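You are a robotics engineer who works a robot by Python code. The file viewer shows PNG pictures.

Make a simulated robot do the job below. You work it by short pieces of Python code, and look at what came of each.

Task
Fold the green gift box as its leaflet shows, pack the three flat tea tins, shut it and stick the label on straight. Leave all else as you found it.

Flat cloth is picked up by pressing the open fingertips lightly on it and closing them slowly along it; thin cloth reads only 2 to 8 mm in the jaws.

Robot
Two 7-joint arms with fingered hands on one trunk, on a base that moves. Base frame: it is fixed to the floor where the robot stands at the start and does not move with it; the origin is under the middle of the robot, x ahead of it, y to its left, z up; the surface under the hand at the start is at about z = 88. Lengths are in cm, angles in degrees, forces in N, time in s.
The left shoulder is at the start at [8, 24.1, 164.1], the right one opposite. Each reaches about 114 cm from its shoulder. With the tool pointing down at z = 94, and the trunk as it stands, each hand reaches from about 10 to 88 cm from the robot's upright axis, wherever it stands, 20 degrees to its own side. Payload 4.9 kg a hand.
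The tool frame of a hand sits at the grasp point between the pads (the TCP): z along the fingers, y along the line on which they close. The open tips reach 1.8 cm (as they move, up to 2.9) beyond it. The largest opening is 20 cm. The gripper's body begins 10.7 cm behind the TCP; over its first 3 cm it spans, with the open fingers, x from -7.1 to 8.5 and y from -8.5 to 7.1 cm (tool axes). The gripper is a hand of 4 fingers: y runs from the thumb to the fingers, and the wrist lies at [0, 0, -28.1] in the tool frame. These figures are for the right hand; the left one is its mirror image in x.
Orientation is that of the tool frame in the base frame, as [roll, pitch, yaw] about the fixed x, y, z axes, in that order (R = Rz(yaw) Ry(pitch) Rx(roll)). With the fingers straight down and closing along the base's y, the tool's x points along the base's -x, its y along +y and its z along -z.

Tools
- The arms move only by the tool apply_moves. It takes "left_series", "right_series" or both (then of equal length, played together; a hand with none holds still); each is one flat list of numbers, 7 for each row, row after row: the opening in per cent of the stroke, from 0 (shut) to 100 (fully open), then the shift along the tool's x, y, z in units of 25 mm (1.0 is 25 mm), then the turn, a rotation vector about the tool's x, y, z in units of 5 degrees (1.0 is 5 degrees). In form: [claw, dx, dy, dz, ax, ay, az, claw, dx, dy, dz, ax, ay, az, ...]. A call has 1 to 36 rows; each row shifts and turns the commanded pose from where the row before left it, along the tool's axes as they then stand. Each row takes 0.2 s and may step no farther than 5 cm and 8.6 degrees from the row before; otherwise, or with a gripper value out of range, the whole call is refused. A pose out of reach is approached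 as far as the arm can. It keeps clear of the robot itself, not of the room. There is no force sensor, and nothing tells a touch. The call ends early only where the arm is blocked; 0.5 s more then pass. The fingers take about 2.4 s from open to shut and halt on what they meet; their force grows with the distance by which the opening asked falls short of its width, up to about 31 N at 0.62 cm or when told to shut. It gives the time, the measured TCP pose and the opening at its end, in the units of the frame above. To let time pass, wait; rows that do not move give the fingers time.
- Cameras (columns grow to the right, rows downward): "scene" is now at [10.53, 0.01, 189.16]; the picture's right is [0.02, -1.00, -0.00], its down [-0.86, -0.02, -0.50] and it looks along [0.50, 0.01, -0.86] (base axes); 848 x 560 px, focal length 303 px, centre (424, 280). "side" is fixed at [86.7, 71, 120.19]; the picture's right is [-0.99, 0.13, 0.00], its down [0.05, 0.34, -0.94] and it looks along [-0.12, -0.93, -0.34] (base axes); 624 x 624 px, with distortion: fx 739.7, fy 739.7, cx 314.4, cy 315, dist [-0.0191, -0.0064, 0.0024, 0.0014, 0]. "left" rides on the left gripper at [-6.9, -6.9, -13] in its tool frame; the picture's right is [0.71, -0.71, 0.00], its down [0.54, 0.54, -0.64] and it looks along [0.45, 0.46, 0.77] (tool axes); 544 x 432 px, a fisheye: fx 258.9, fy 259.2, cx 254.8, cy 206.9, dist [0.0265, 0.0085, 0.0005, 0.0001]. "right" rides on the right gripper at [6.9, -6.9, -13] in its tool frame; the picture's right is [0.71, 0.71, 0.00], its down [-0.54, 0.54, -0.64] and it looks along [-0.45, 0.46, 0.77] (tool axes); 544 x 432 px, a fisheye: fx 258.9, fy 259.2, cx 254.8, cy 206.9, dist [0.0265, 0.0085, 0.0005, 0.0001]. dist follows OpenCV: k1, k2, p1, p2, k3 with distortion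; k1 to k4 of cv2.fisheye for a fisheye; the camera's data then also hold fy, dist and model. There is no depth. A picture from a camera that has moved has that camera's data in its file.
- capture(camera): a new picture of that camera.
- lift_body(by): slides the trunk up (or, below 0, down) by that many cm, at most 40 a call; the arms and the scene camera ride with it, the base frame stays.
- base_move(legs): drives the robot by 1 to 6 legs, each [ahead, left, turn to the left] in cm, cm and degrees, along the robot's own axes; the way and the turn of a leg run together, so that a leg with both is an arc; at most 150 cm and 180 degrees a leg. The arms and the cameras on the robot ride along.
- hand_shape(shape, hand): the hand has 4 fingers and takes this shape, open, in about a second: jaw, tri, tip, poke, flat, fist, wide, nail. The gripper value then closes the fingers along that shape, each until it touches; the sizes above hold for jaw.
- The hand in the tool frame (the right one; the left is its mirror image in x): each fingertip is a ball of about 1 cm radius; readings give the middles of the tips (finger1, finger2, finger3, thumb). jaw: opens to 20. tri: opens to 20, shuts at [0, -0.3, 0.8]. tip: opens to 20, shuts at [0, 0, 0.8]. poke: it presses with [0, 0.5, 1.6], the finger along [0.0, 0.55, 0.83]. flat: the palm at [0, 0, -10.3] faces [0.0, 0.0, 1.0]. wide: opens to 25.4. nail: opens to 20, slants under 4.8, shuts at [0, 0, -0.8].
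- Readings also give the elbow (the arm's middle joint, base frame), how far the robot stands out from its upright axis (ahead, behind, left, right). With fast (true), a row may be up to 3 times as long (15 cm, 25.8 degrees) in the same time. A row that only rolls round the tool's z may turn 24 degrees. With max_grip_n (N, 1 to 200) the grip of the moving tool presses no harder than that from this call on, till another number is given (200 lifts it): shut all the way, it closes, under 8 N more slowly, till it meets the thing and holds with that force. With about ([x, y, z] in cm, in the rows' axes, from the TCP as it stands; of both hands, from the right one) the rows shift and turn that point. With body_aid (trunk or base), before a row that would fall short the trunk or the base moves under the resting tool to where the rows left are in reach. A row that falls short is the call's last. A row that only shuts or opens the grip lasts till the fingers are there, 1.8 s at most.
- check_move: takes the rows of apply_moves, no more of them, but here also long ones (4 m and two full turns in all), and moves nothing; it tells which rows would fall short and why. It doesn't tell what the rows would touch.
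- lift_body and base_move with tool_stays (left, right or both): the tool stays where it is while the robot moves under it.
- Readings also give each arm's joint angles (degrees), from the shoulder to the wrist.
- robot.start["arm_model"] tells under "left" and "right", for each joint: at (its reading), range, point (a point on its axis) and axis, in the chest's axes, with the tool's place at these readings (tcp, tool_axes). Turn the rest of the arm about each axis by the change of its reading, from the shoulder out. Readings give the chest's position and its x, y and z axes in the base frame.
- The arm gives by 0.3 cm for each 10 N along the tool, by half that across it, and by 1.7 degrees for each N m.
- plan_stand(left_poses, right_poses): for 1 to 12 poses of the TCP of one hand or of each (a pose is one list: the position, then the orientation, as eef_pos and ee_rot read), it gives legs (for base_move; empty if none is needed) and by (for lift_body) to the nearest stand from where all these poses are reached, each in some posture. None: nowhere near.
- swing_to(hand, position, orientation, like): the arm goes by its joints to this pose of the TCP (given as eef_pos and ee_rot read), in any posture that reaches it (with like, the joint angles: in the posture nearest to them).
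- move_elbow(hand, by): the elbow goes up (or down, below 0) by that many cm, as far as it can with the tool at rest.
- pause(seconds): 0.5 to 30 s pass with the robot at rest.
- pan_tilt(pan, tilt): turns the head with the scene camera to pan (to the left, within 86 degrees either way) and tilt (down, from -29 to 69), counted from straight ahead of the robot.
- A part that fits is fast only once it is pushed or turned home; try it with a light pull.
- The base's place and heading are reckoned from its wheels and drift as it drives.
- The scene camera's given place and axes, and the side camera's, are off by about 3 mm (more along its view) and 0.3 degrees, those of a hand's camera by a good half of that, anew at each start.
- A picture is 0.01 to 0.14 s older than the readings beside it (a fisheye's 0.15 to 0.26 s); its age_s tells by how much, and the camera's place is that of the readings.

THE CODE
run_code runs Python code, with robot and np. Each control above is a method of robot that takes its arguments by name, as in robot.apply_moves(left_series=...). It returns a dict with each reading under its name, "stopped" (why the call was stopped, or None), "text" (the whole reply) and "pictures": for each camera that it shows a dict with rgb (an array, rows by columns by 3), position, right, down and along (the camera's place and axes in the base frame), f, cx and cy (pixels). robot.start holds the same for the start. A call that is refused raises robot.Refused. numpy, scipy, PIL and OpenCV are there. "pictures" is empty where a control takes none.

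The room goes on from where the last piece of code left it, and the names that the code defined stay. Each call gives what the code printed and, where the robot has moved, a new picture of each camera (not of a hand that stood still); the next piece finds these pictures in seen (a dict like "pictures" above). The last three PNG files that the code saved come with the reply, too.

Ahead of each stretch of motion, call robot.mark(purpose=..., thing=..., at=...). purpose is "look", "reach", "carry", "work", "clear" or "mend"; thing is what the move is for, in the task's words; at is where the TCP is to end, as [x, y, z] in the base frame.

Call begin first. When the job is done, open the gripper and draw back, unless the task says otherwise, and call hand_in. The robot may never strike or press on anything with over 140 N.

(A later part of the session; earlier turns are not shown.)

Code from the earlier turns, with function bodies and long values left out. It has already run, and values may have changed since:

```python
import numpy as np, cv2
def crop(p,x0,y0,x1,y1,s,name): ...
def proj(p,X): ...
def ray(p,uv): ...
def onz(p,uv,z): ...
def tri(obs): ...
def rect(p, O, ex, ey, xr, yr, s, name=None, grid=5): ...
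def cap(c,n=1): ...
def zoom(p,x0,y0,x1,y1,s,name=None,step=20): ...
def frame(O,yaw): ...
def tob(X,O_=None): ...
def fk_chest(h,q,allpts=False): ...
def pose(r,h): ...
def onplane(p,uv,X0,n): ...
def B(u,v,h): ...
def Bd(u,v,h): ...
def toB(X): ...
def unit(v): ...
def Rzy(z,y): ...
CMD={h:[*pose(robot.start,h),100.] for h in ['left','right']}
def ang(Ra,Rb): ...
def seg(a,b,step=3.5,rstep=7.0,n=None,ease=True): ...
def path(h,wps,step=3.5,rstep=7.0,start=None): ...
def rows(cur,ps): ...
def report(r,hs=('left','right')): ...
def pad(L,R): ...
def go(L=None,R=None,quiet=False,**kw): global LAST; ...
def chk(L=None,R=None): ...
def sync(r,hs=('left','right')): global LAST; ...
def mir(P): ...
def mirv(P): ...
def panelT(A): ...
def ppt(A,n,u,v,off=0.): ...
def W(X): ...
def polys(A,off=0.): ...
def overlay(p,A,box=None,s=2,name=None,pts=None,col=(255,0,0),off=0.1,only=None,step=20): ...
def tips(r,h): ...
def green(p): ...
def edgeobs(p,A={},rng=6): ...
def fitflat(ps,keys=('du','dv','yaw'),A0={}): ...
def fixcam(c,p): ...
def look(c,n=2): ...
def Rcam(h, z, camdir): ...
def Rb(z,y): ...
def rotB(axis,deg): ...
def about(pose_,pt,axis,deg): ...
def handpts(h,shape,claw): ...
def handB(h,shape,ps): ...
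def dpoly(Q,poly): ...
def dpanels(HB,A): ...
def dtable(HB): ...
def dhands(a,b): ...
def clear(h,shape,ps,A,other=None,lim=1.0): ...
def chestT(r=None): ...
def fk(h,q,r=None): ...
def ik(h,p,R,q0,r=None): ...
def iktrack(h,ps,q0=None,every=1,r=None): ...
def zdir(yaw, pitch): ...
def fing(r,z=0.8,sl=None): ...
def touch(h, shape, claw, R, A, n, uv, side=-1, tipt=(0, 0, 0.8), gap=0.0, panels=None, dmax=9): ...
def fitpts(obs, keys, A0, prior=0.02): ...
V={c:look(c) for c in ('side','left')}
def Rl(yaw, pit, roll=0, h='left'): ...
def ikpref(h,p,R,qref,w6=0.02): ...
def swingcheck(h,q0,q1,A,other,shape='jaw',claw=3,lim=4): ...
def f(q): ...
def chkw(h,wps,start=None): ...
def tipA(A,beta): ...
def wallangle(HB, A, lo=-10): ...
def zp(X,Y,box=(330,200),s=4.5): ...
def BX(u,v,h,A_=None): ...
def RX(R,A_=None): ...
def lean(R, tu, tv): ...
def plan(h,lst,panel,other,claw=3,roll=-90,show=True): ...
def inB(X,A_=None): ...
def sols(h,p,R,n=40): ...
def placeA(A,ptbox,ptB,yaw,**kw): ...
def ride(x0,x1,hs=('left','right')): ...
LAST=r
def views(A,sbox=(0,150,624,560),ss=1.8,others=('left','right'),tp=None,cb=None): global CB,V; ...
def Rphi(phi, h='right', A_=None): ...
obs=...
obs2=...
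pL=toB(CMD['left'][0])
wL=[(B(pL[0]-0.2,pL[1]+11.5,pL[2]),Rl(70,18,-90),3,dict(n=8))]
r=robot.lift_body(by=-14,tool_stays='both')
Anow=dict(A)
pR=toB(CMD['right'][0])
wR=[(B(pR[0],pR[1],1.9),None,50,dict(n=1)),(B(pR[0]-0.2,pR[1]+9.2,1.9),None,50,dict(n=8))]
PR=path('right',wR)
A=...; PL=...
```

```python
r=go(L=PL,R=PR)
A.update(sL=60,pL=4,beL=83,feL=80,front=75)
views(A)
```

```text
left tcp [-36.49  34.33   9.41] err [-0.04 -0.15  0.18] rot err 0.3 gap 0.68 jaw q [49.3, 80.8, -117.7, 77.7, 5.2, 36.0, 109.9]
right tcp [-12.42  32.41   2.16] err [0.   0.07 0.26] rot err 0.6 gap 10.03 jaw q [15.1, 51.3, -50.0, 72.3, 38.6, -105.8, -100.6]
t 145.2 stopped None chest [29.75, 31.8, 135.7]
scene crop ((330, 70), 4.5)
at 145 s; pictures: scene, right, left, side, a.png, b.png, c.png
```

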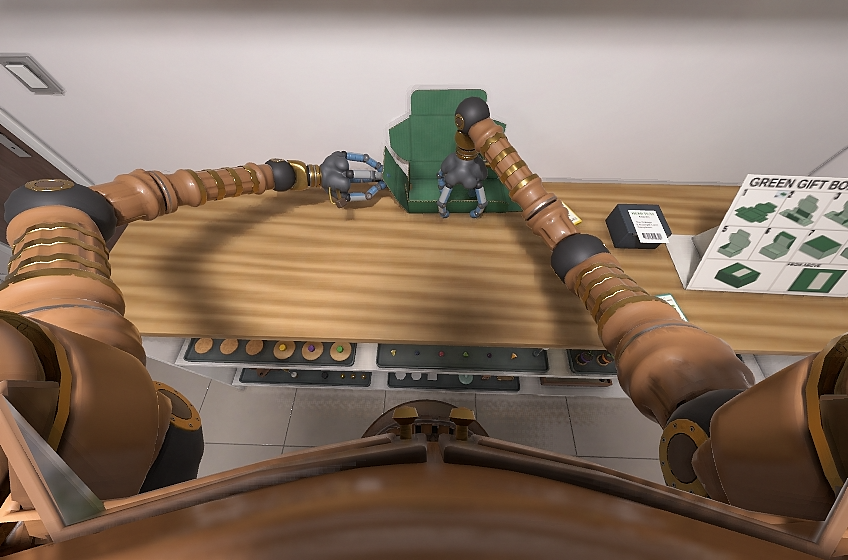

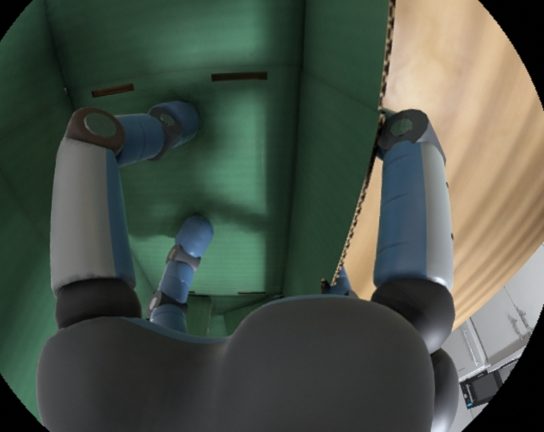

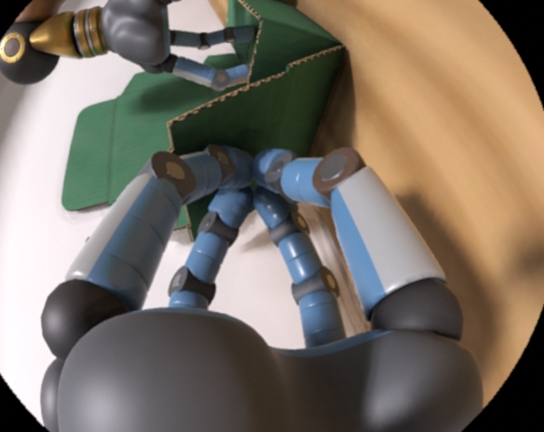

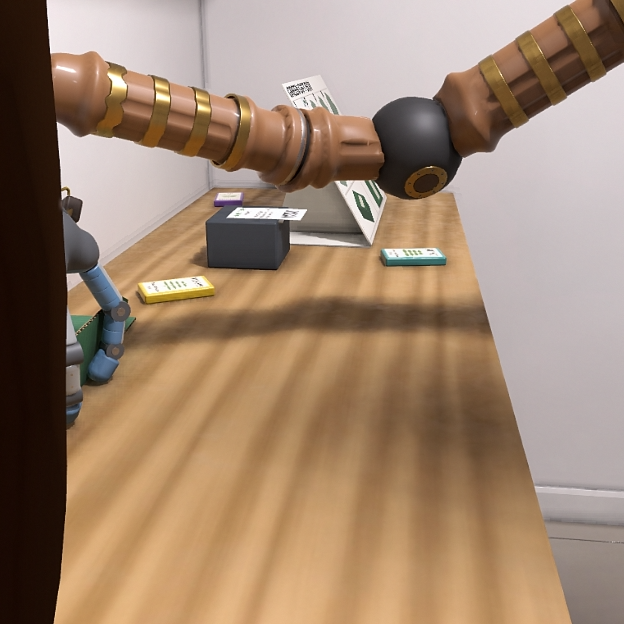

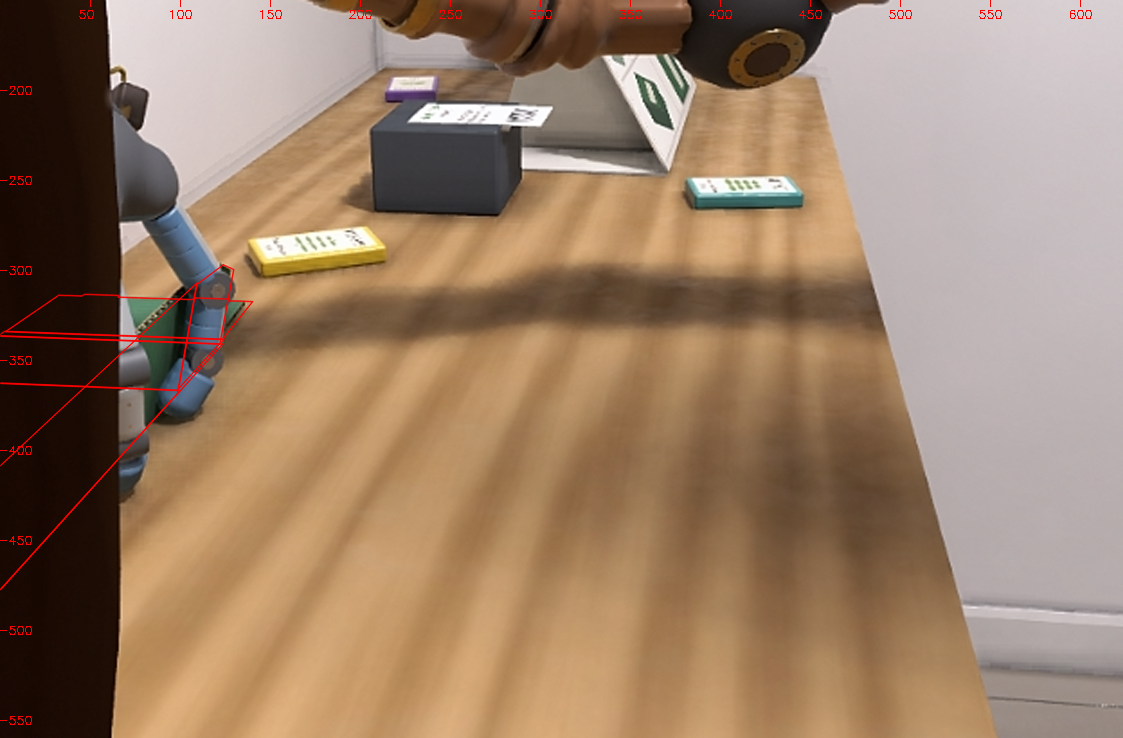

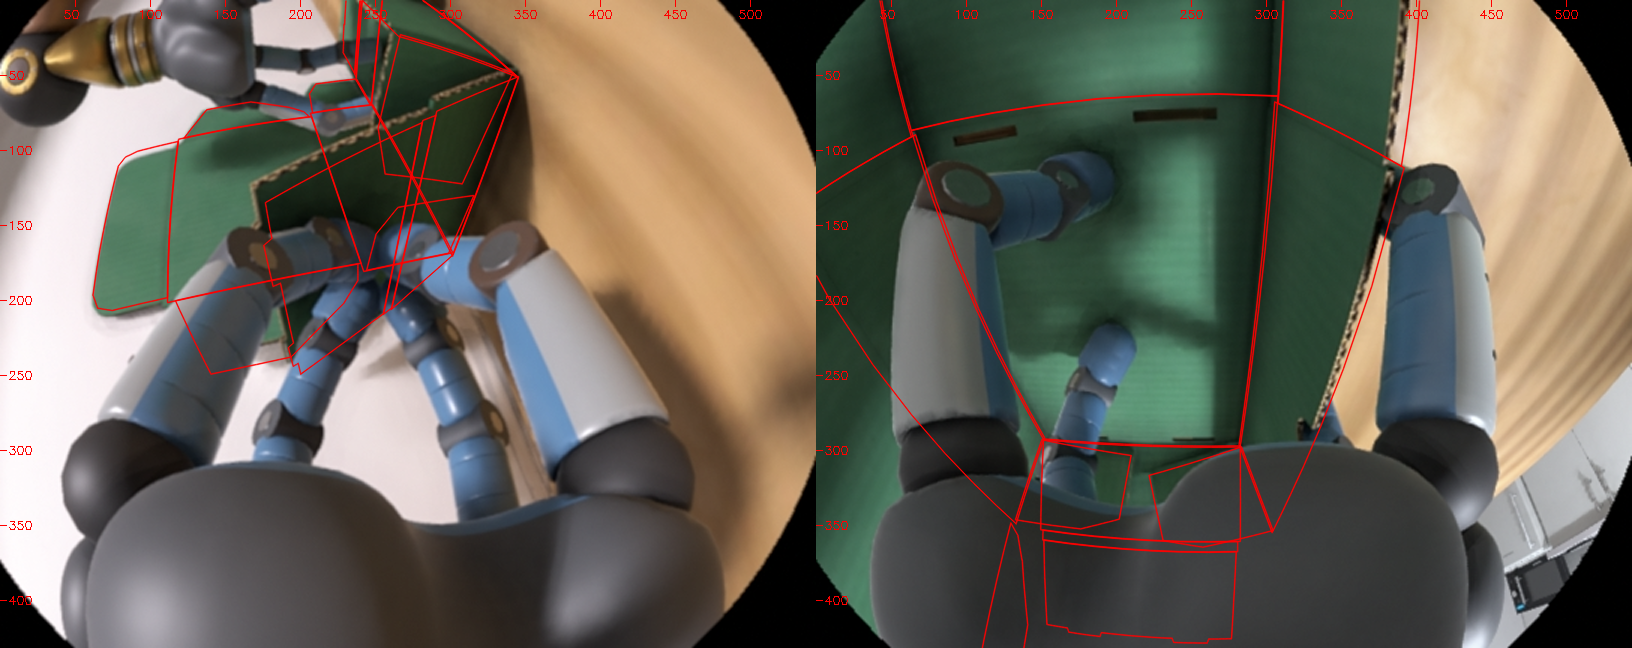

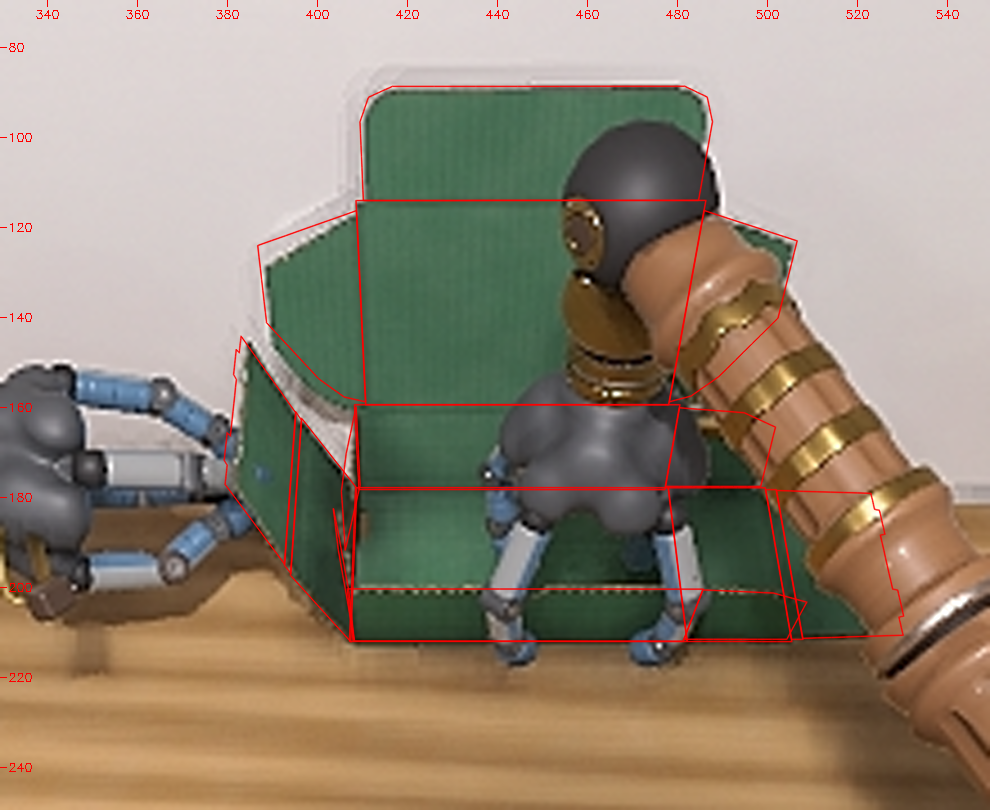

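```python
obs=[(V['scene'],'base',(-11.85,-7.7),zp(353,642,*CB)),(V['scene'],'front',(-11.6,-14.9),zp(352,591,*CB)),(V['scene'],'iL',(-27.1,7.1),zp(246,342,*CB)),(V['scene'],'iL',(-27.1,-7.1),zp(232,483,*CB)),(V['scene'],'back',(-11.6,15.05),zp(356,409,*CB)),(V['scene'],'lid',(-10.8,30.05),zp(362,203,*CB)),(V['scene'],'iR',(27.1,-7.1),zp(900,636,*CB)),(V['scene'],'iR',(27.1,7.1),zp(872,494,*CB)),
(V['left'],'base',(-11.85,-7.7),np.array([517,70])/1.5),(V['left'],'iL',(-27.1,-7.1),np.array([255,183])/1.5),(V['left'],'sL',(-19.2,-7.7),np.array([437,97])/1.5),(V['left'],'front',(-11.6,-14.9),np.array([390,30])/1.5),
(V['right'],'base',(11.25,-4.05),np.array([1175-816,115])/1.5),(V['right'],'base',(11.25,4.05),np.array([985-816,136])/1.5),(V['right'],'base',(-11.25,-4.05),np.array([1194-816,439])/1.5),(V['right'],'front',(11.6,-14.9),np.array([1388-816,165])/1.5)]
A=fitpts(obs,['du','dv','yaw','back','front','sL','pL'],A,prior=0.05); print(A)
print('R in box',inB(pose(LAST,'right')[0]).round(2),inB(tips(LAST,'right')).round(2))
print(clear('right','jaw',[*pose(LAST,'right'),50],A),'|',clear('left','jaw',[*pose(LAST,'left'),3],A))
print(ppt(A,'back',-11.6,15.05),ppt(A,'back',11.6,15.05))
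print(np.round(fing(4.9),2),np.round(fing(2.3),2))
```

```text
resid [-0.9  1.  -1.1 -0.5 -1.3 -0.7 -0.7  1.1 -1.5 -0.3 -2.7  0.1  0.2 -1.
 -1.6 -0.8  2.9 -0.5  0.2 -0.8 -0.5  0.9  3.8  2.1  0.5 -2.9 -2.3 -1.6
  1.3  1.6  0.5  0.2]
{'du': -16.89, 'dv': 36.87, 'yaw': 2.71, 'front': 78.54, 'back': 87.06, 'lid': 3, 'beL': 83, 'feL': 80, 'sL': 61.5, 'pL': 4.64, 'tuck': 0, 'flR': -4.29}
R in box [ 4.25 -4.67  2.16] [[ 8.38 -8.89  1.2 ]
 [-0.07 -8.79  1.29]
 [ 0.18 -0.26  1.39]
 [ 8.59 -0.52  1.35]]
 base:0.0(thd@8.6,-0.5+) front:-0.4(f2d@-0.1,-9.1-) table:0.2(f1d) |  iL:0.2(f1d@-23.6,-2.1-)
[-28.85891312  44.38949257   7.46032588] [-5.68485911 45.48640688  7.46032588]
[[  5.7  -11.3 ]
 [  7.7   -5.  ]
 [  6.4   -1.26]
 [  4.9    0.8 ]] [[  5.7  -11.3 ]
 [  5.78  -4.79]
 [  3.96  -1.13]
 [  2.3    0.8 ]]
at 145 s; pictures: none, as the robot has not moved
```

```python
A.update(yaw=2.0,du=-16.8,dv=36.95)
print(inB(CMD['right'][0]).round(2), ang(Rphi(134),CMD['right'][1]))
wR=[(BX(4.35,-4.75,2.35),Rphi(133),50,dict(n=1))]
for i,ph in enumerate((126,119,112,105)):
    wR.append((BX(4.35+0.3*(i+1),-8.85+6*np.sin(np.radians(ph-90))+0.11*(i+1),2.35),Rphi(ph),50,dict(n=1)))
wR.append((BX(5.55,-8.85+6*np.sin(np.radians(15))+0.44,1.55),Rphi(105),50,dict(n=2)))
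PR=path('right',wR)
A['dv']+=0.4; A.update(front=87,back=89,lid=1)
Rfin=[PR[-1][0]+[0,0,0.65],PR[-1][1],50]; Rcur=handB('right','jaw',Rfin); print(clear('right','jaw',Rfin,A), chkw('right',PR))
def Lp(tip,yaw,pit,claw,h='left',sg=1):
    # pose that puts the middle of the two upper/inner fingertips at tip (box frame)
    R=RX(Rl(sg*yaw,pit,-90*sg,h)); z=R[:,2]; n=RX(np.eye(3))@Bd(*zdir(sg*yaw,pit-90)); d=max(1+claw/10,1.27)/2**.5
    return [BX(*tip)-0.8*z-d*n,R,claw]
def Ltouch(upd,panel,uv,yaw,pit,claw,h='left',sg=1,gap=0,other=None,show=True):
    A1=dict(A,**upd); Rp,tp=panelT(A1)[panel]; X=inB(W(Rp@np.array([*uv,0])+tp)); nn=inB(W(tp-Rp[:,2]))-inB(W(tp))
    for d in np.arange(7,0,-.05):
        ps=Lp(X+d*nn,yaw,pit,claw,h,sg)
        if dpanels(handB(h,'jaw',ps),A1)[panel][0]<=gap: break
    if show: print(upd,'d %.1f'%d,'tcp',inB(ps[0]).round(1),clear(h,'jaw',ps,A1,other))
    return ps
E=dict(beL=90,feL=90)
SA=[Ltouch(dict(E,sL=s,pL=b/2,iL=b/2),'iL',(u,v),yw,pit,cl,other=Rcur) for s,b,u,v,yw,pit,cl in [(67,5,-23.6,-1.8,72,23,3),(74,6,-23.6,-1.6,74,29,3),(81,8,-23.7,-1.4,77,35,3),(87,11,-23.8,-1.2,79,41,3),(90,17,-24,-1.0,82,47,3)]]
SBp=[Ltouch(dict(E,sL=90,pL=b/2,iL=b/2),'iL',(u,-0.8),yw,pit,cl,other=Rcur) for b,u,yw,pit,cl in [(28,-24.3,84,53,9),(40,-24.5,86,59,15),(52,-24.6,88,65,21),(64,-24.7,90,71,27),(76,-24.7,90,77,33),(88,-24.7,90,83,39),(100,-24.7,90,88,39)]]
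SC=[Ltouch(dict(E,sL=90,pL=b/2,iL=b/2),'iL',(u,-0.8),90,90,cl,other=Rcur) for b,u,cl in [(112,-24.7,39),(124,-24.7,39),(136,-24.8,39),(148,-25,39),(158,-25.2,39)]]
print(chkw('left',SA+SBp+SC)); print(iktrack('left',SA+SBp+SC))
```

```text
[ 4.21 -4.76  1.9 ] 0.02000000000001414
 base:0.1(f3d@4.0,-1.5+) front:-0.2(f2d@-0.3,-9.0-) feR:0.9(thd@11.3,-8.9+) sR:0.2(thd@11.3,-5.7+) table:0.3(f1d) every row is in reach
{'beL': 90, 'feL': 90, 'sL': 67, 'pL': 2.5, 'iL': 2.5} d 1.5 tcp [-18.5  -2.1  10.1]  iL:-0.0(f1d@-23.5,-2.7-) hands:14.4(f1d/f2p)
{'beL': 90, 'feL': 90, 'sL': 74, 'pL': 3.0, 'iL': 3.0} d 1.5 tcp [-17.2  -1.9  10.8]  iL:-0.0(f1d@-23.6,-2.5-) hands:13.5(f1d/f2p)
{'beL': 90, 'feL': 90, 'sL': 81, 'pL': 4.0, 'iL': 4.0} d 1.4 tcp [-15.7  -1.7  11.6]  iL:-0.0(f1d@-23.7,-2.3-) hands:12.4(f1d/f2p)
{'beL': 90, 'feL': 90, 'sL': 87, 'pL': 5.5, 'iL': 5.5} d 1.4 tcp [-14.2  -1.4  12. ]  iL:-0.0(f1d@-23.8,-2.1-) hands:11.2(f1d/palm)
{'beL': 90, 'feL': 90, 'sL': 90, 'pL': 8.5, 'iL': 8.5} d 1.3 tcp [-13.   -1.2  12.4]  iL:-0.0(f1d@-24.0,-1.9-) hands:10.0(f1d/palm)
{'beL': 90, 'feL': 90, 'sL': 90, 'pL': 14.0, 'iL': 14.0} d 1.3 tcp [-12.3  -1.   12.5]  iL:-0.0(f1d@-24.4,-2.1-) hands:8.9(f1d/palm)
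{'beL': 90, 'feL': 90, 'sL': 90, 'pL': 20.0, 'iL': 20.0} d 1.3 tcp [-11.6  -0.9  12.3]  iL:-0.0(f1d@-24.6,-2.6-) hands:7.6(f1d/palm)
{'beL': 90, 'feL': 90, 'sL': 90, 'pL': 26.0, 'iL': 26.0} d 1.3 tcp [-11.   -0.9  11.8]  iL:-0.0(f1d@-24.7,-3.0-) hands:6.4(f1m/palm)
{'beL': 90, 'feL': 90, 'sL': 90, 'pL': 32.0, 'iL': 32.0} d 1.2 tcp [-10.5  -0.8  11.2]  pL:0.7(f3d@-20.6,1.8-) iL:-0.0(f1d@-24.7,-3.4-) hands:5.3(f1m/palm)
{'beL': 90, 'feL': 90, 'sL': 90, 'pL': 38.0, 'iL': 38.0} d 1.2 tcp [-10.2  -0.8  10.5]  sL:0.7(f3d@-20.8,2.2-) pL:0.7(f3d@-19.7,2.2-) iL:-0.0(f1d@-24.7,-3.8-) hands:4.2(f1m/palm)
{'beL': 90, 'feL': 90, 'sL': 90, 'pL': 44.0, 'iL': 44.0} d 1.2 tcp [-10.2  -0.8   9.8]  sL:0.8(thd@-20.3,-4.3-) pL:0.8(thd@-18.8,-4.3-) iL:-0.0(f1d@-24.7,-4.3-) hands:3.1(f1p/palm)
{'beL': 90, 'feL': 90, 'sL': 90, 'pL': 50.0, 'iL': 50.0} d 1.2 tcp [-9.9 -0.8  9. ]  feL:0.8(thd@-15.4,-15.5-) beL:0.9(f3d@-16.8,15.6-) sL:0.4(thd@-19.8,-4.3-) pL:0.4(thd@-18.5,-4.3-) iL:-0.0(f1d@-24.7,-4.3-) hands:2.3(f1p/palm)
{'beL': 90, 'feL': 90, 'sL': 90, 'pL': 56.0, 'iL': 56.0} d 1.2 tcp [-9.8 -0.8  8.1]  feL:0.5(thd@-15.4,-14.7-) beL:0.6(f3d@-16.8,14.8-) sL:0.2(thd@-19.0,-4.3-) pL:0.3(thd@-17.9,-4.3-) iL:-0.0(f1d@-24.7,-4.3-) hands:2.3(f1p/palm)
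{'beL': 90, 'feL': 90, 'sL': 90, 'pL': 62.0, 'iL': 62.0} d 4.5 tcp [-8.2 -0.8  9.7]  feL:0.6(thd@-15.5,-16.3-) beL:0.9(f3d@-16.8,16.4-) sL:0.3(f3d@-20.7,2.7+) pL:-0.0(f3d@-20.1,2.7-) iL:-0.0(f3d@-19.0,2.7-) hands:0.5(f1p/palm)
{'beL': 90, 'feL': 90, 'sL': 90, 'pL': 68.0, 'iL': 68.0} d 6.2 tcp [-6.8 -0.8  9.4]  feL:0.8(thd@-15.5,-16.0+) sL:0.8(f3d@-20.4,2.7+) pL:-0.0(f3d@-21.1,2.7-) iL:-0.0(f3d@-20.0,2.7-) hands:-1.0(f1p/palm)
{'beL': 90, 'feL': 90, 'sL': 90, 'pL': 74.0, 'iL': 74.0} d 7.0 tcp [-6.  -0.8  8. ]  feL:0.7(thd@-15.1,-15.3+) beL:0.8(f3d@-16.4,15.3+) sL:0.8(f3d@-20.3,3.4+) pL:0.0(thd@-21.1,-5.0-) iL:-0.1(thd@-21.3,-4.3-) hands:-1.5(f1p/palm)
{'beL': 90, 'feL': 90, 'sL': 90, 'pL': 79.0, 'iL': 79.0} d 7.0 tcp [-6.1 -0.8  6.2]  feL:-0.1(thm@-14.4,-14.9+) beL:0.0(f3m@-15.7,15.0+) sL:0.1(f3m@-19.2,3.7+) pL:-0.7(f3m@-20.4,3.7+) iL:-0.8(f3d@-21.1,3.4-) hands:-0.9(f1p/palm)
every row is in reach
(array([  -3.,  102., -146.,   53.,  -40.,   58.,  171.]), np.float64(0.0))
at 145 s; pictures: scene, side
```

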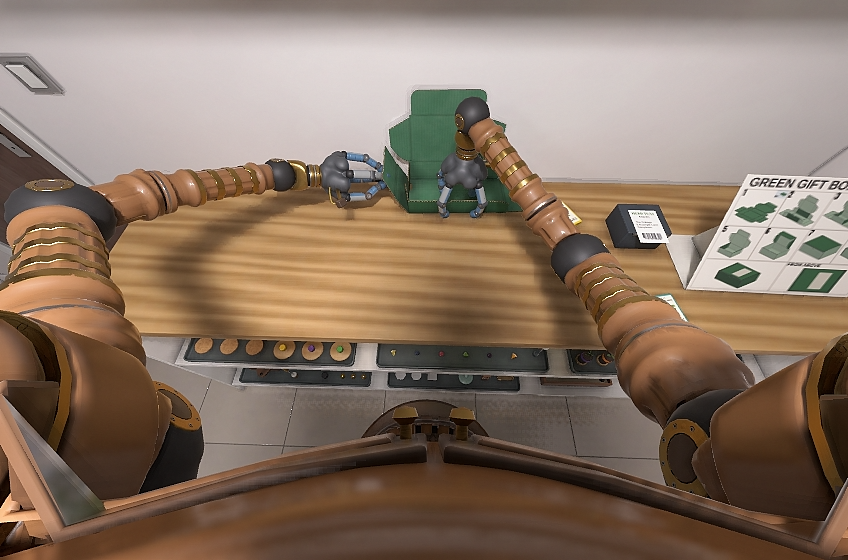

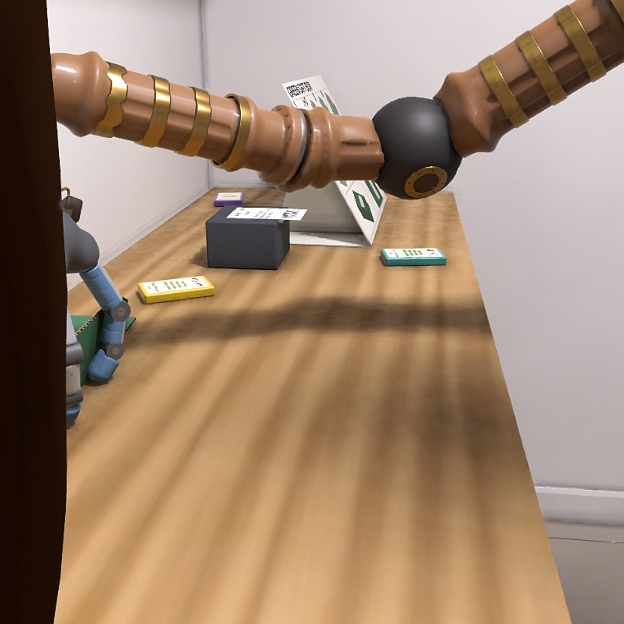

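```python
def Lp(tip,yaw,pit,claw,h='left',sg=1,roll=-90):
    R=RX(Rl(sg*yaw,pit,roll*sg,h)); z=R[:,2]; n=RX(np.eye(3))@Bd(*zdir(sg*yaw,pit-90)); d=max(1+claw/10,1.27)/2**.5
    return [BX(*tip)-0.8*z-d*n,R,claw]
def Ltouch(upd,panel,uv,yaw,pit,claw,h='left',sg=1,gap=0,other=None,show=True,roll=-90,d0=3):
    A1=dict(A,**upd); Rp,tp=panelT(A1)[panel]; X=inB(W(Rp@np.array([*uv,0])+tp)); nn=inB(W(tp-Rp[:,2]))-inB(W(tp))
    for d in np.arange(d0,0,-.05):
        ps=Lp(X+d*nn,yaw,pit,claw,h,sg,roll)
        if dpanels(handB(h,'jaw',ps),A1)[panel][0]<=gap: break
    if show: print(upd,'d %.1f'%d,'tcp',inB(ps[0]).round(1),clear(h,'jaw',ps,A1,other))
    return ps
SA=[]
for t in np.linspace(0,1,13)[1:]:
    s=62+28*min(1,t*1.12); b=5+12*t**2
    SA.append(Ltouch(dict(E,sL=s,pL=b/2,iL=b/2),'iL',(-23.6-0.4*t,-1.8+0.8*t),70+12*t,19+28*t,3,other=Rcur,roll=-90-90*t))
SBp=[Ltouch(dict(E,sL=90,pL=b/2,iL=b/2),'iL',(u,-0.8),yw,pit,cl,other=Rcur,roll=-180,d0=1.6) for b,u,yw,pit,cl in [(28,-24.3,84,53,9),(40,-24.5,86,59,16),(52,-24.6,88,65,23),(64,-24.6,90,71,30),(76,-24.5,90,77,36),(88,-24.4,90,83,42),(100,-24.4,90,88,42)]]
Rv=RX(Rl(90,90,-180))
SC=[[BX(u,-0.8,h),Rv,42] for u,h in [(-10.35,8),(-10.35,6.8),(-10.45,5.6),(-10.7,4.4),(-11.1,3.4)]]
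for w in SC:
    HB=handB('left','jaw',w); b=next((b for b in range(90,181) if min(dpanels(HB,dict(A,sL=90,pL=b/2,iL=b/2))['iL'][0],9)>-0.05),None); print(b,clear('left','jaw',w,dict(A,**E,sL=90,pL=b/2,iL=b/2),Rcur))
print(chkw('left',SA+SBp+SC)); print(iktrack('left',SA),iktrack('left',SA+SBp+SC))
al=[CMD['left']]+SA+SBp+SC
print([round(ang(a[1],b[1]),1) for a,b in zip(al,al[1:])])
```

```text
{'beL': 90, 'feL': 90, 'sL': np.float64(64.61333333333333), 'pL': np.float64(2.5416666666666665), 'iL': np.float64(2.5416666666666665)} d 1.5 tcp [-19.   -2.1   9.8]  iL:-0.0(f1d@-23.4,-2.7-) hands:14.8(f1d/f2p)
{'beL': 90, 'feL': 90, 'sL': np.float64(67.22666666666666), 'pL': np.float64(2.6666666666666665), 'iL': np.float64(2.6666666666666665)} d 1.4 tcp [-18.4  -2.   10.2]  iL:-0.0(f1d@-23.4,-2.8-) hands:14.3(f1d/f2p)
{'beL': 90, 'feL': 90, 'sL': np.float64(69.84), 'pL': np.float64(2.875), 'iL': np.float64(2.875)} d 1.3 tcp [-17.8  -1.9  10.6]  iL:-0.0(f1d@-23.3,-2.8-) hands:13.8(f1d/f2p)
{'beL': 90, 'feL': 90, 'sL': np.float64(72.45333333333333), 'pL': np.float64(3.1666666666666665), 'iL': np.float64(3.1666666666666665)} d 1.3 tcp [-17.4  -1.8  10.9]  iL:-0.0(f2d@-24.0,-1.2-) hands:13.5(f1d/f2p)
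{'beL': 90, 'feL': 90, 'sL': np.float64(75.06666666666666), 'pL': np.float64(3.5416666666666665), 'iL': np.float64(3.5416666666666665)} d 1.4 tcp [-16.9  -1.8  11.2]  iL:-0.0(f2d@-24.1,-1.3-) hands:13.2(f1d/f2p)
{'beL': 90, 'feL': 90, 'sL': np.float64(77.68), 'pL': np.float64(4.0), 'iL': np.float64(4.0)} d 1.4 tcp [-16.4  -1.7  11.4]  iL:-0.0(f2d@-24.1,-1.3-) hands:12.9(f1d/f2p)
{'beL': 90, 'feL': 90, 'sL': np.float64(80.29333333333334), 'pL': np.float64(4.541666666666666), 'iL': np.float64(4.541666666666666)} d 1.5 tcp [-15.8  -1.6  11.7]  iL:-0.0(f2d@-24.1,-1.5-) hands:12.6(f1d/f2p)
{'beL': 90, 'feL': 90, 'sL': np.float64(82.90666666666667), 'pL': np.float64(5.166666666666666), 'iL': np.float64(5.166666666666666)} d 1.5 tcp [-15.2  -1.5  11.9]  iL:-0.0(f2d@-24.1,-1.6-) hands:12.2(f1d/f2p)
{'beL': 90, 'feL': 90, 'sL': np.float64(85.52000000000001), 'pL': np.float64(5.875), 'iL': np.float64(5.875)} d 1.5 tcp [-14.5  -1.4  12.1]  iL:-0.0(f2d@-24.1,-1.7-) hands:11.6(f2d/palm)
{'beL': 90, 'feL': 90, 'sL': np.float64(88.13333333333333), 'pL': np.float64(6.666666666666666), 'iL': np.float64(6.666666666666666)} d 1.4 tcp [-13.8  -1.3  12.3]  iL:-0.0(f2d@-24.1,-1.7-) hands:10.8(f2d/palm)
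{'beL': 90, 'feL': 90, 'sL': 90, 'pL': np.float64(7.541666666666666), 'iL': np.float64(7.541666666666666)} d 1.4 tcp [-13.2  -1.3  12.4]  iL:-0.0(f2d@-24.1,-1.8-) hands:10.2(f2d/palm)
{'beL': 90, 'feL': 90, 'sL': 90, 'pL': np.float64(8.5), 'iL': np.float64(8.5)} d 1.3 tcp [-13.   -1.2  12.4]  iL:-0.0(f2d@-24.0,-1.9-) hands:10.0(f2d/palm)
{'beL': 90, 'feL': 90, 'sL': 90, 'pL': 14.0, 'iL': 14.0} d 1.3 tcp [-12.3  -1.   12.5]  iL:-0.0(f2d@-24.4,-2.1-) hands:8.9(f2d/palm)
{'beL': 90, 'feL': 90, 'sL': 90, 'pL': 20.0, 'iL': 20.0} d 1.3 tcp [-11.7  -0.9  12.2]  iL:-0.0(f2d@-24.6,-2.6-) hands:7.6(f2d/palm)
{'beL': 90, 'feL': 90, 'sL': 90, 'pL': 26.0, 'iL': 26.0} d 1.2 tcp [-11.1  -0.9  11.7]  iL:-0.0(f2d@-24.7,-3.1-) hands:6.4(f2m/palm)
{'beL': 90, 'feL': 90, 'sL': 90, 'pL': 32.0, 'iL': 32.0} d 1.2 tcp [-10.8  -0.8  11.1]  pL:0.9(thd@-20.1,2.0-) iL:-0.0(f2d@-24.6,-3.6-) hands:5.4(f2m/palm)
{'beL': 90, 'feL': 90, 'sL': 90, 'pL': 38.0, 'iL': 38.0} d 1.2 tcp [-10.6  -0.8  10.4]  iL:-0.0(f2d@-24.5,-4.1-) hands:4.5(f2m/palm)
{'beL': 90, 'feL': 90, 'sL': 90, 'pL': 44.0, 'iL': 44.0} d 1.2 tcp [-10.7  -0.8   9.7]  iL:-0.0(f2d@-24.4,-4.5-) hands:3.6(f2p/palm)
{'beL': 90, 'feL': 90, 'sL': 90, 'pL': 50.0, 'iL': 50.0} d 1.2 tcp [-10.4  -0.8   9.1]  iL:-0.0(f2d@-24.4,-4.5-) hands:2.8(f2p/palm)
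114  sL:1.0(thd@-18.9,2.9-) pL:1.0(thd@-17.2,2.9-) iL:-0.0(f3d@-24.4,2.9-) hands:2.7(f2p/f2p)
127  sL:1.0(thd@-17.7,2.9-) iL:0.0(f2d@-24.7,-4.5-) hands:2.4(f2p/f2p)
138  iL:0.0(f2d@-25.1,-4.5-) hands:2.2(f2p/f2p)
147  front:1.0(f2m@-5.6,-15.0+) iL:-0.0(f2d@-25.6,-4.5-) hands:2.2(f2p/f2p)
155  front:0.8(f2m@-5.8,-15.0+) iL:-0.0(f3d@-26.1,2.9-) hands:2.3(f2p/f2p)
every row is in reach
(array([  33.,   94., -117.,   73.,  -31.,   42.,   61.]), np.float64(0.0)) (array([   3.,   99., -141.,   56.,  -48.,   57.,   81.]), np.float64(0.0))
[np.float64(8.4), np.float64(8.3), np.float64(8.3), np.float64(8.3), np.float64(8.4), np.float64(8.4), np.float64(8.4), np.float64(8.5), np.float64(8.5), np.float64(8.5), np.float64(8.5), np.float64(8.6), np.float64(6.3), np.float64(6.3), np.float64(6.3), np.float64(6.3), np.float64(6.0), np.float64(6.0), np.float64(5.0), np.float64(2.0), np.float64(0.0), np.float64(0.0), np.float64(0.0), np.float64(0.0)]
at 145 s; pictures: scene, side
```

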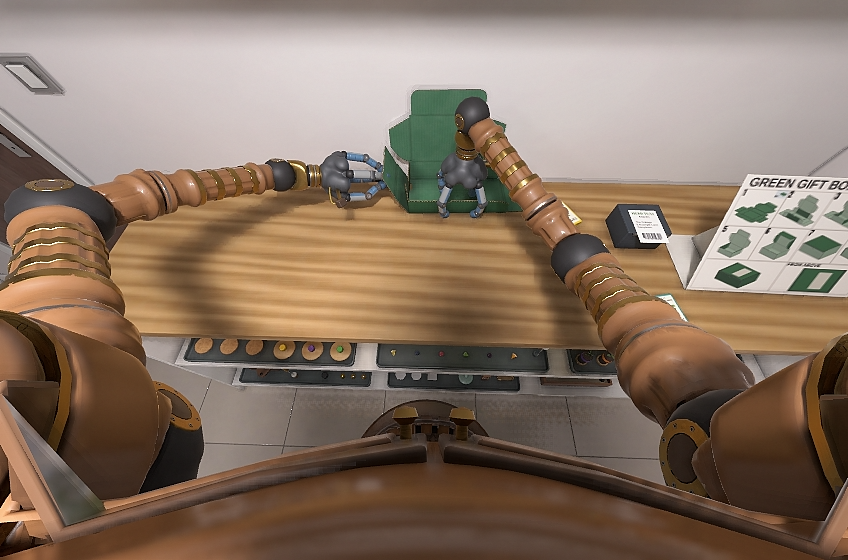

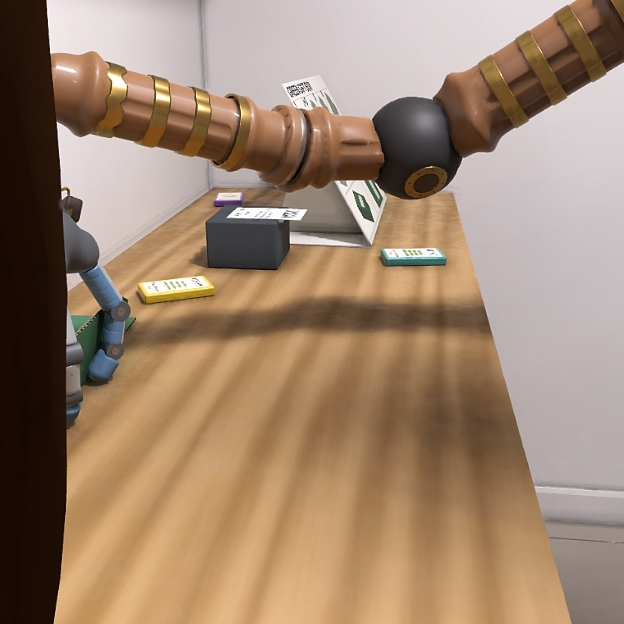

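```python
SA=[]
for t in np.linspace(0,1,15)[1:]:
    s=62+28*min(1,t*1.12); b=5+12*t**2
    SA.append(Ltouch(dict(E,sL=s,pL=b/2,iL=b/2),'iL',(-23.6-0.4*t,-1.8+0.8*t),70+12*t,19+28*t,3,other=Rcur,roll=-90-90*t,show=False))
robot.mark(purpose='work',thing='front wall of the gift box, held upright',at=list(PR[-1][0]))
r=go(R=PR)
robot.mark(purpose='work',thing='left side wall of the gift box',at=list(SA[-1][0]))
r=go(L=SA); report(r,['right'])
A.update(E,sL=90,pL=8,iL=8)
def views2(A):
    global V,CB
    V={c:look(c) for c in ('side','scene','left','right')}
    overlay(V['left'],A,None,2,'a.png',step=50); overlay(V['right'],A,None,2,'b.png',step=50)
    c=proj(V['scene'],BX(0,0,6,A))[0]; x0=int(round(c[0]/10)*10)-80; y0=max(0,int(round(c[1]/10)*10)-70); CB=((x0,y0),6)
    overlay(V['scene'],A,(x0,y0,x0+160,y0+120),6,'c.png'); print('scene crop',CB)
views2(A)
```

```text
right tcp [-11.14  30.41   2.1 ] err [-0.13  0.12  0.55] rot err 1.0 gap 10.09 jaw q [15.8, 46.9, -46.4, 77.7, 33.6, -109.4, -73.0]
t 147.1 stopped None chest [29.84, 31.86, 135.78]
left tcp [-29.85  35.57  12.73] err [-0.09 -0.16  0.31] rot err 0.4 gap 0.68 jaw q [34.7, 95.3, -117.2, 76.0, -31.7, 40.4, 62.1]
t 150.4 stopped None chest [29.81, 31.71, 135.8]
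right tcp [-10.93  30.34   2.19] err [0.09 0.05 0.64] rot err 1.3 gap 10.23 jaw q [16.1, 46.6, -46.5, 78.5, 33.4, -109.2, -72.9]
t 150.4 stopped None chest [29.81, 31.71, 135.8]
scene crop ((360, 110), 6)
at 150 s; pictures: scene, right, left, side, a.png, b.png, c.png
```

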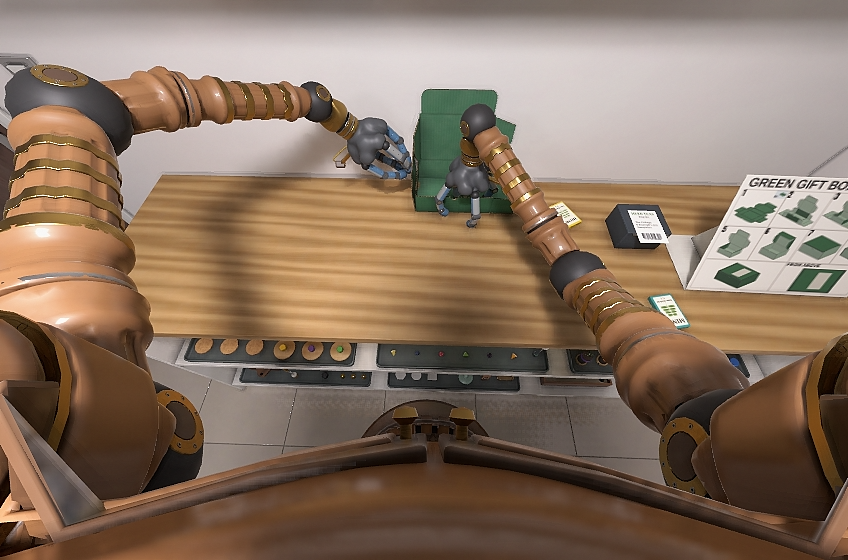

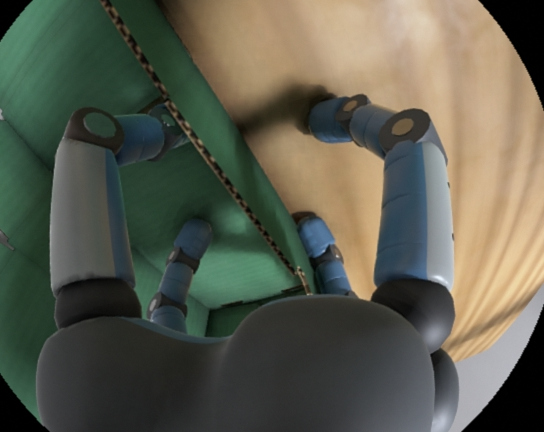

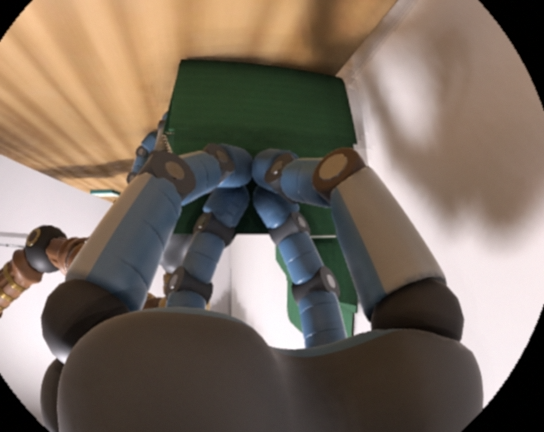

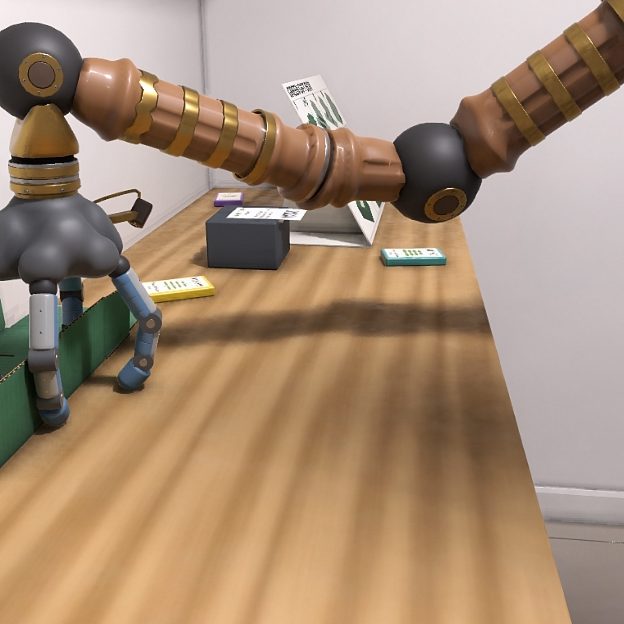

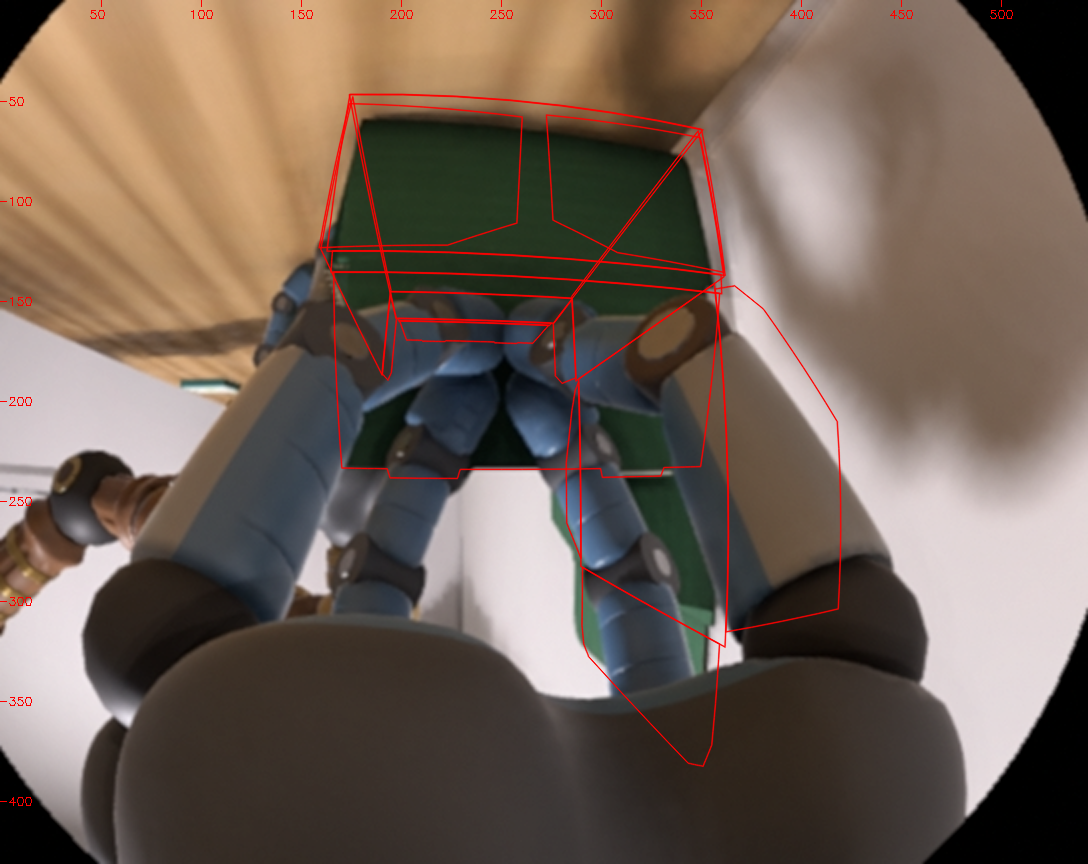

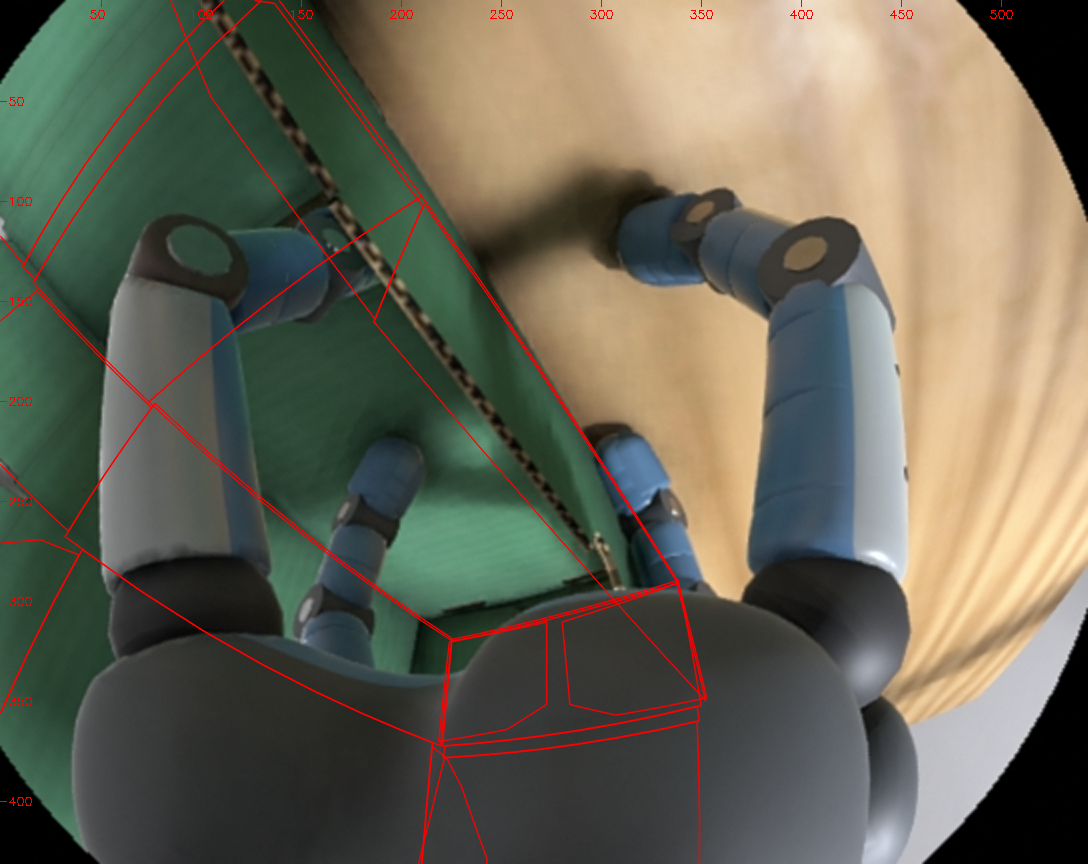

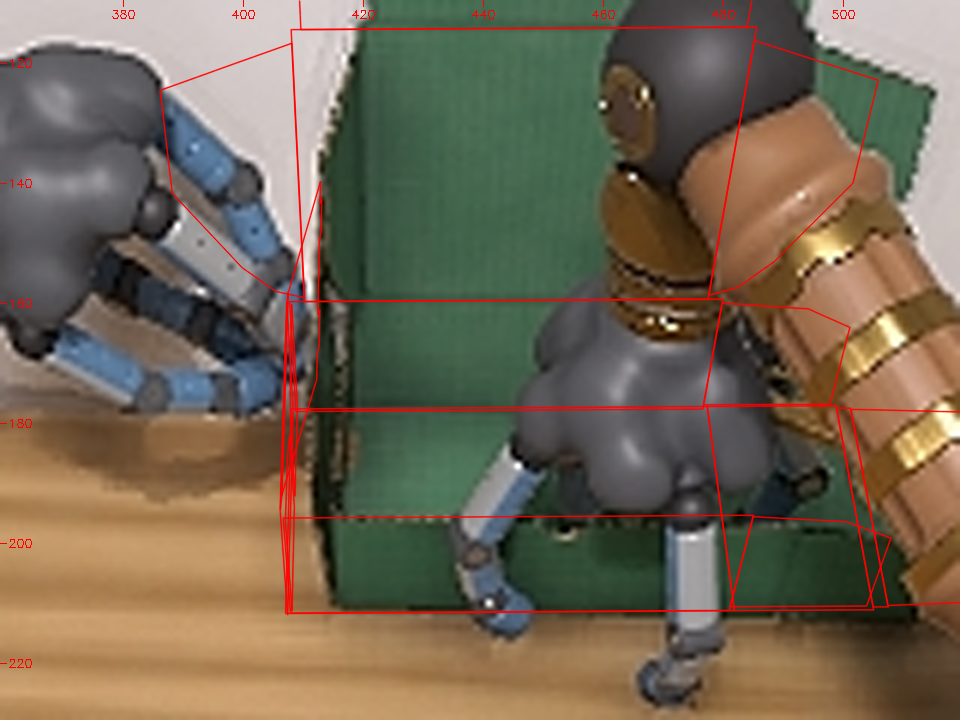

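```python
sc=look('scene',4); l=look('left',3); rr=look('right',3)
zoom(sc,385,85,465,220,8,'a.png')
zoom(l,240,50,420,360,3.4,'b.png')
zoom(rr,130,230,340,350,5,'c.png');
```

```text
at 150 s; pictures: a.png, b.png, c.png
```

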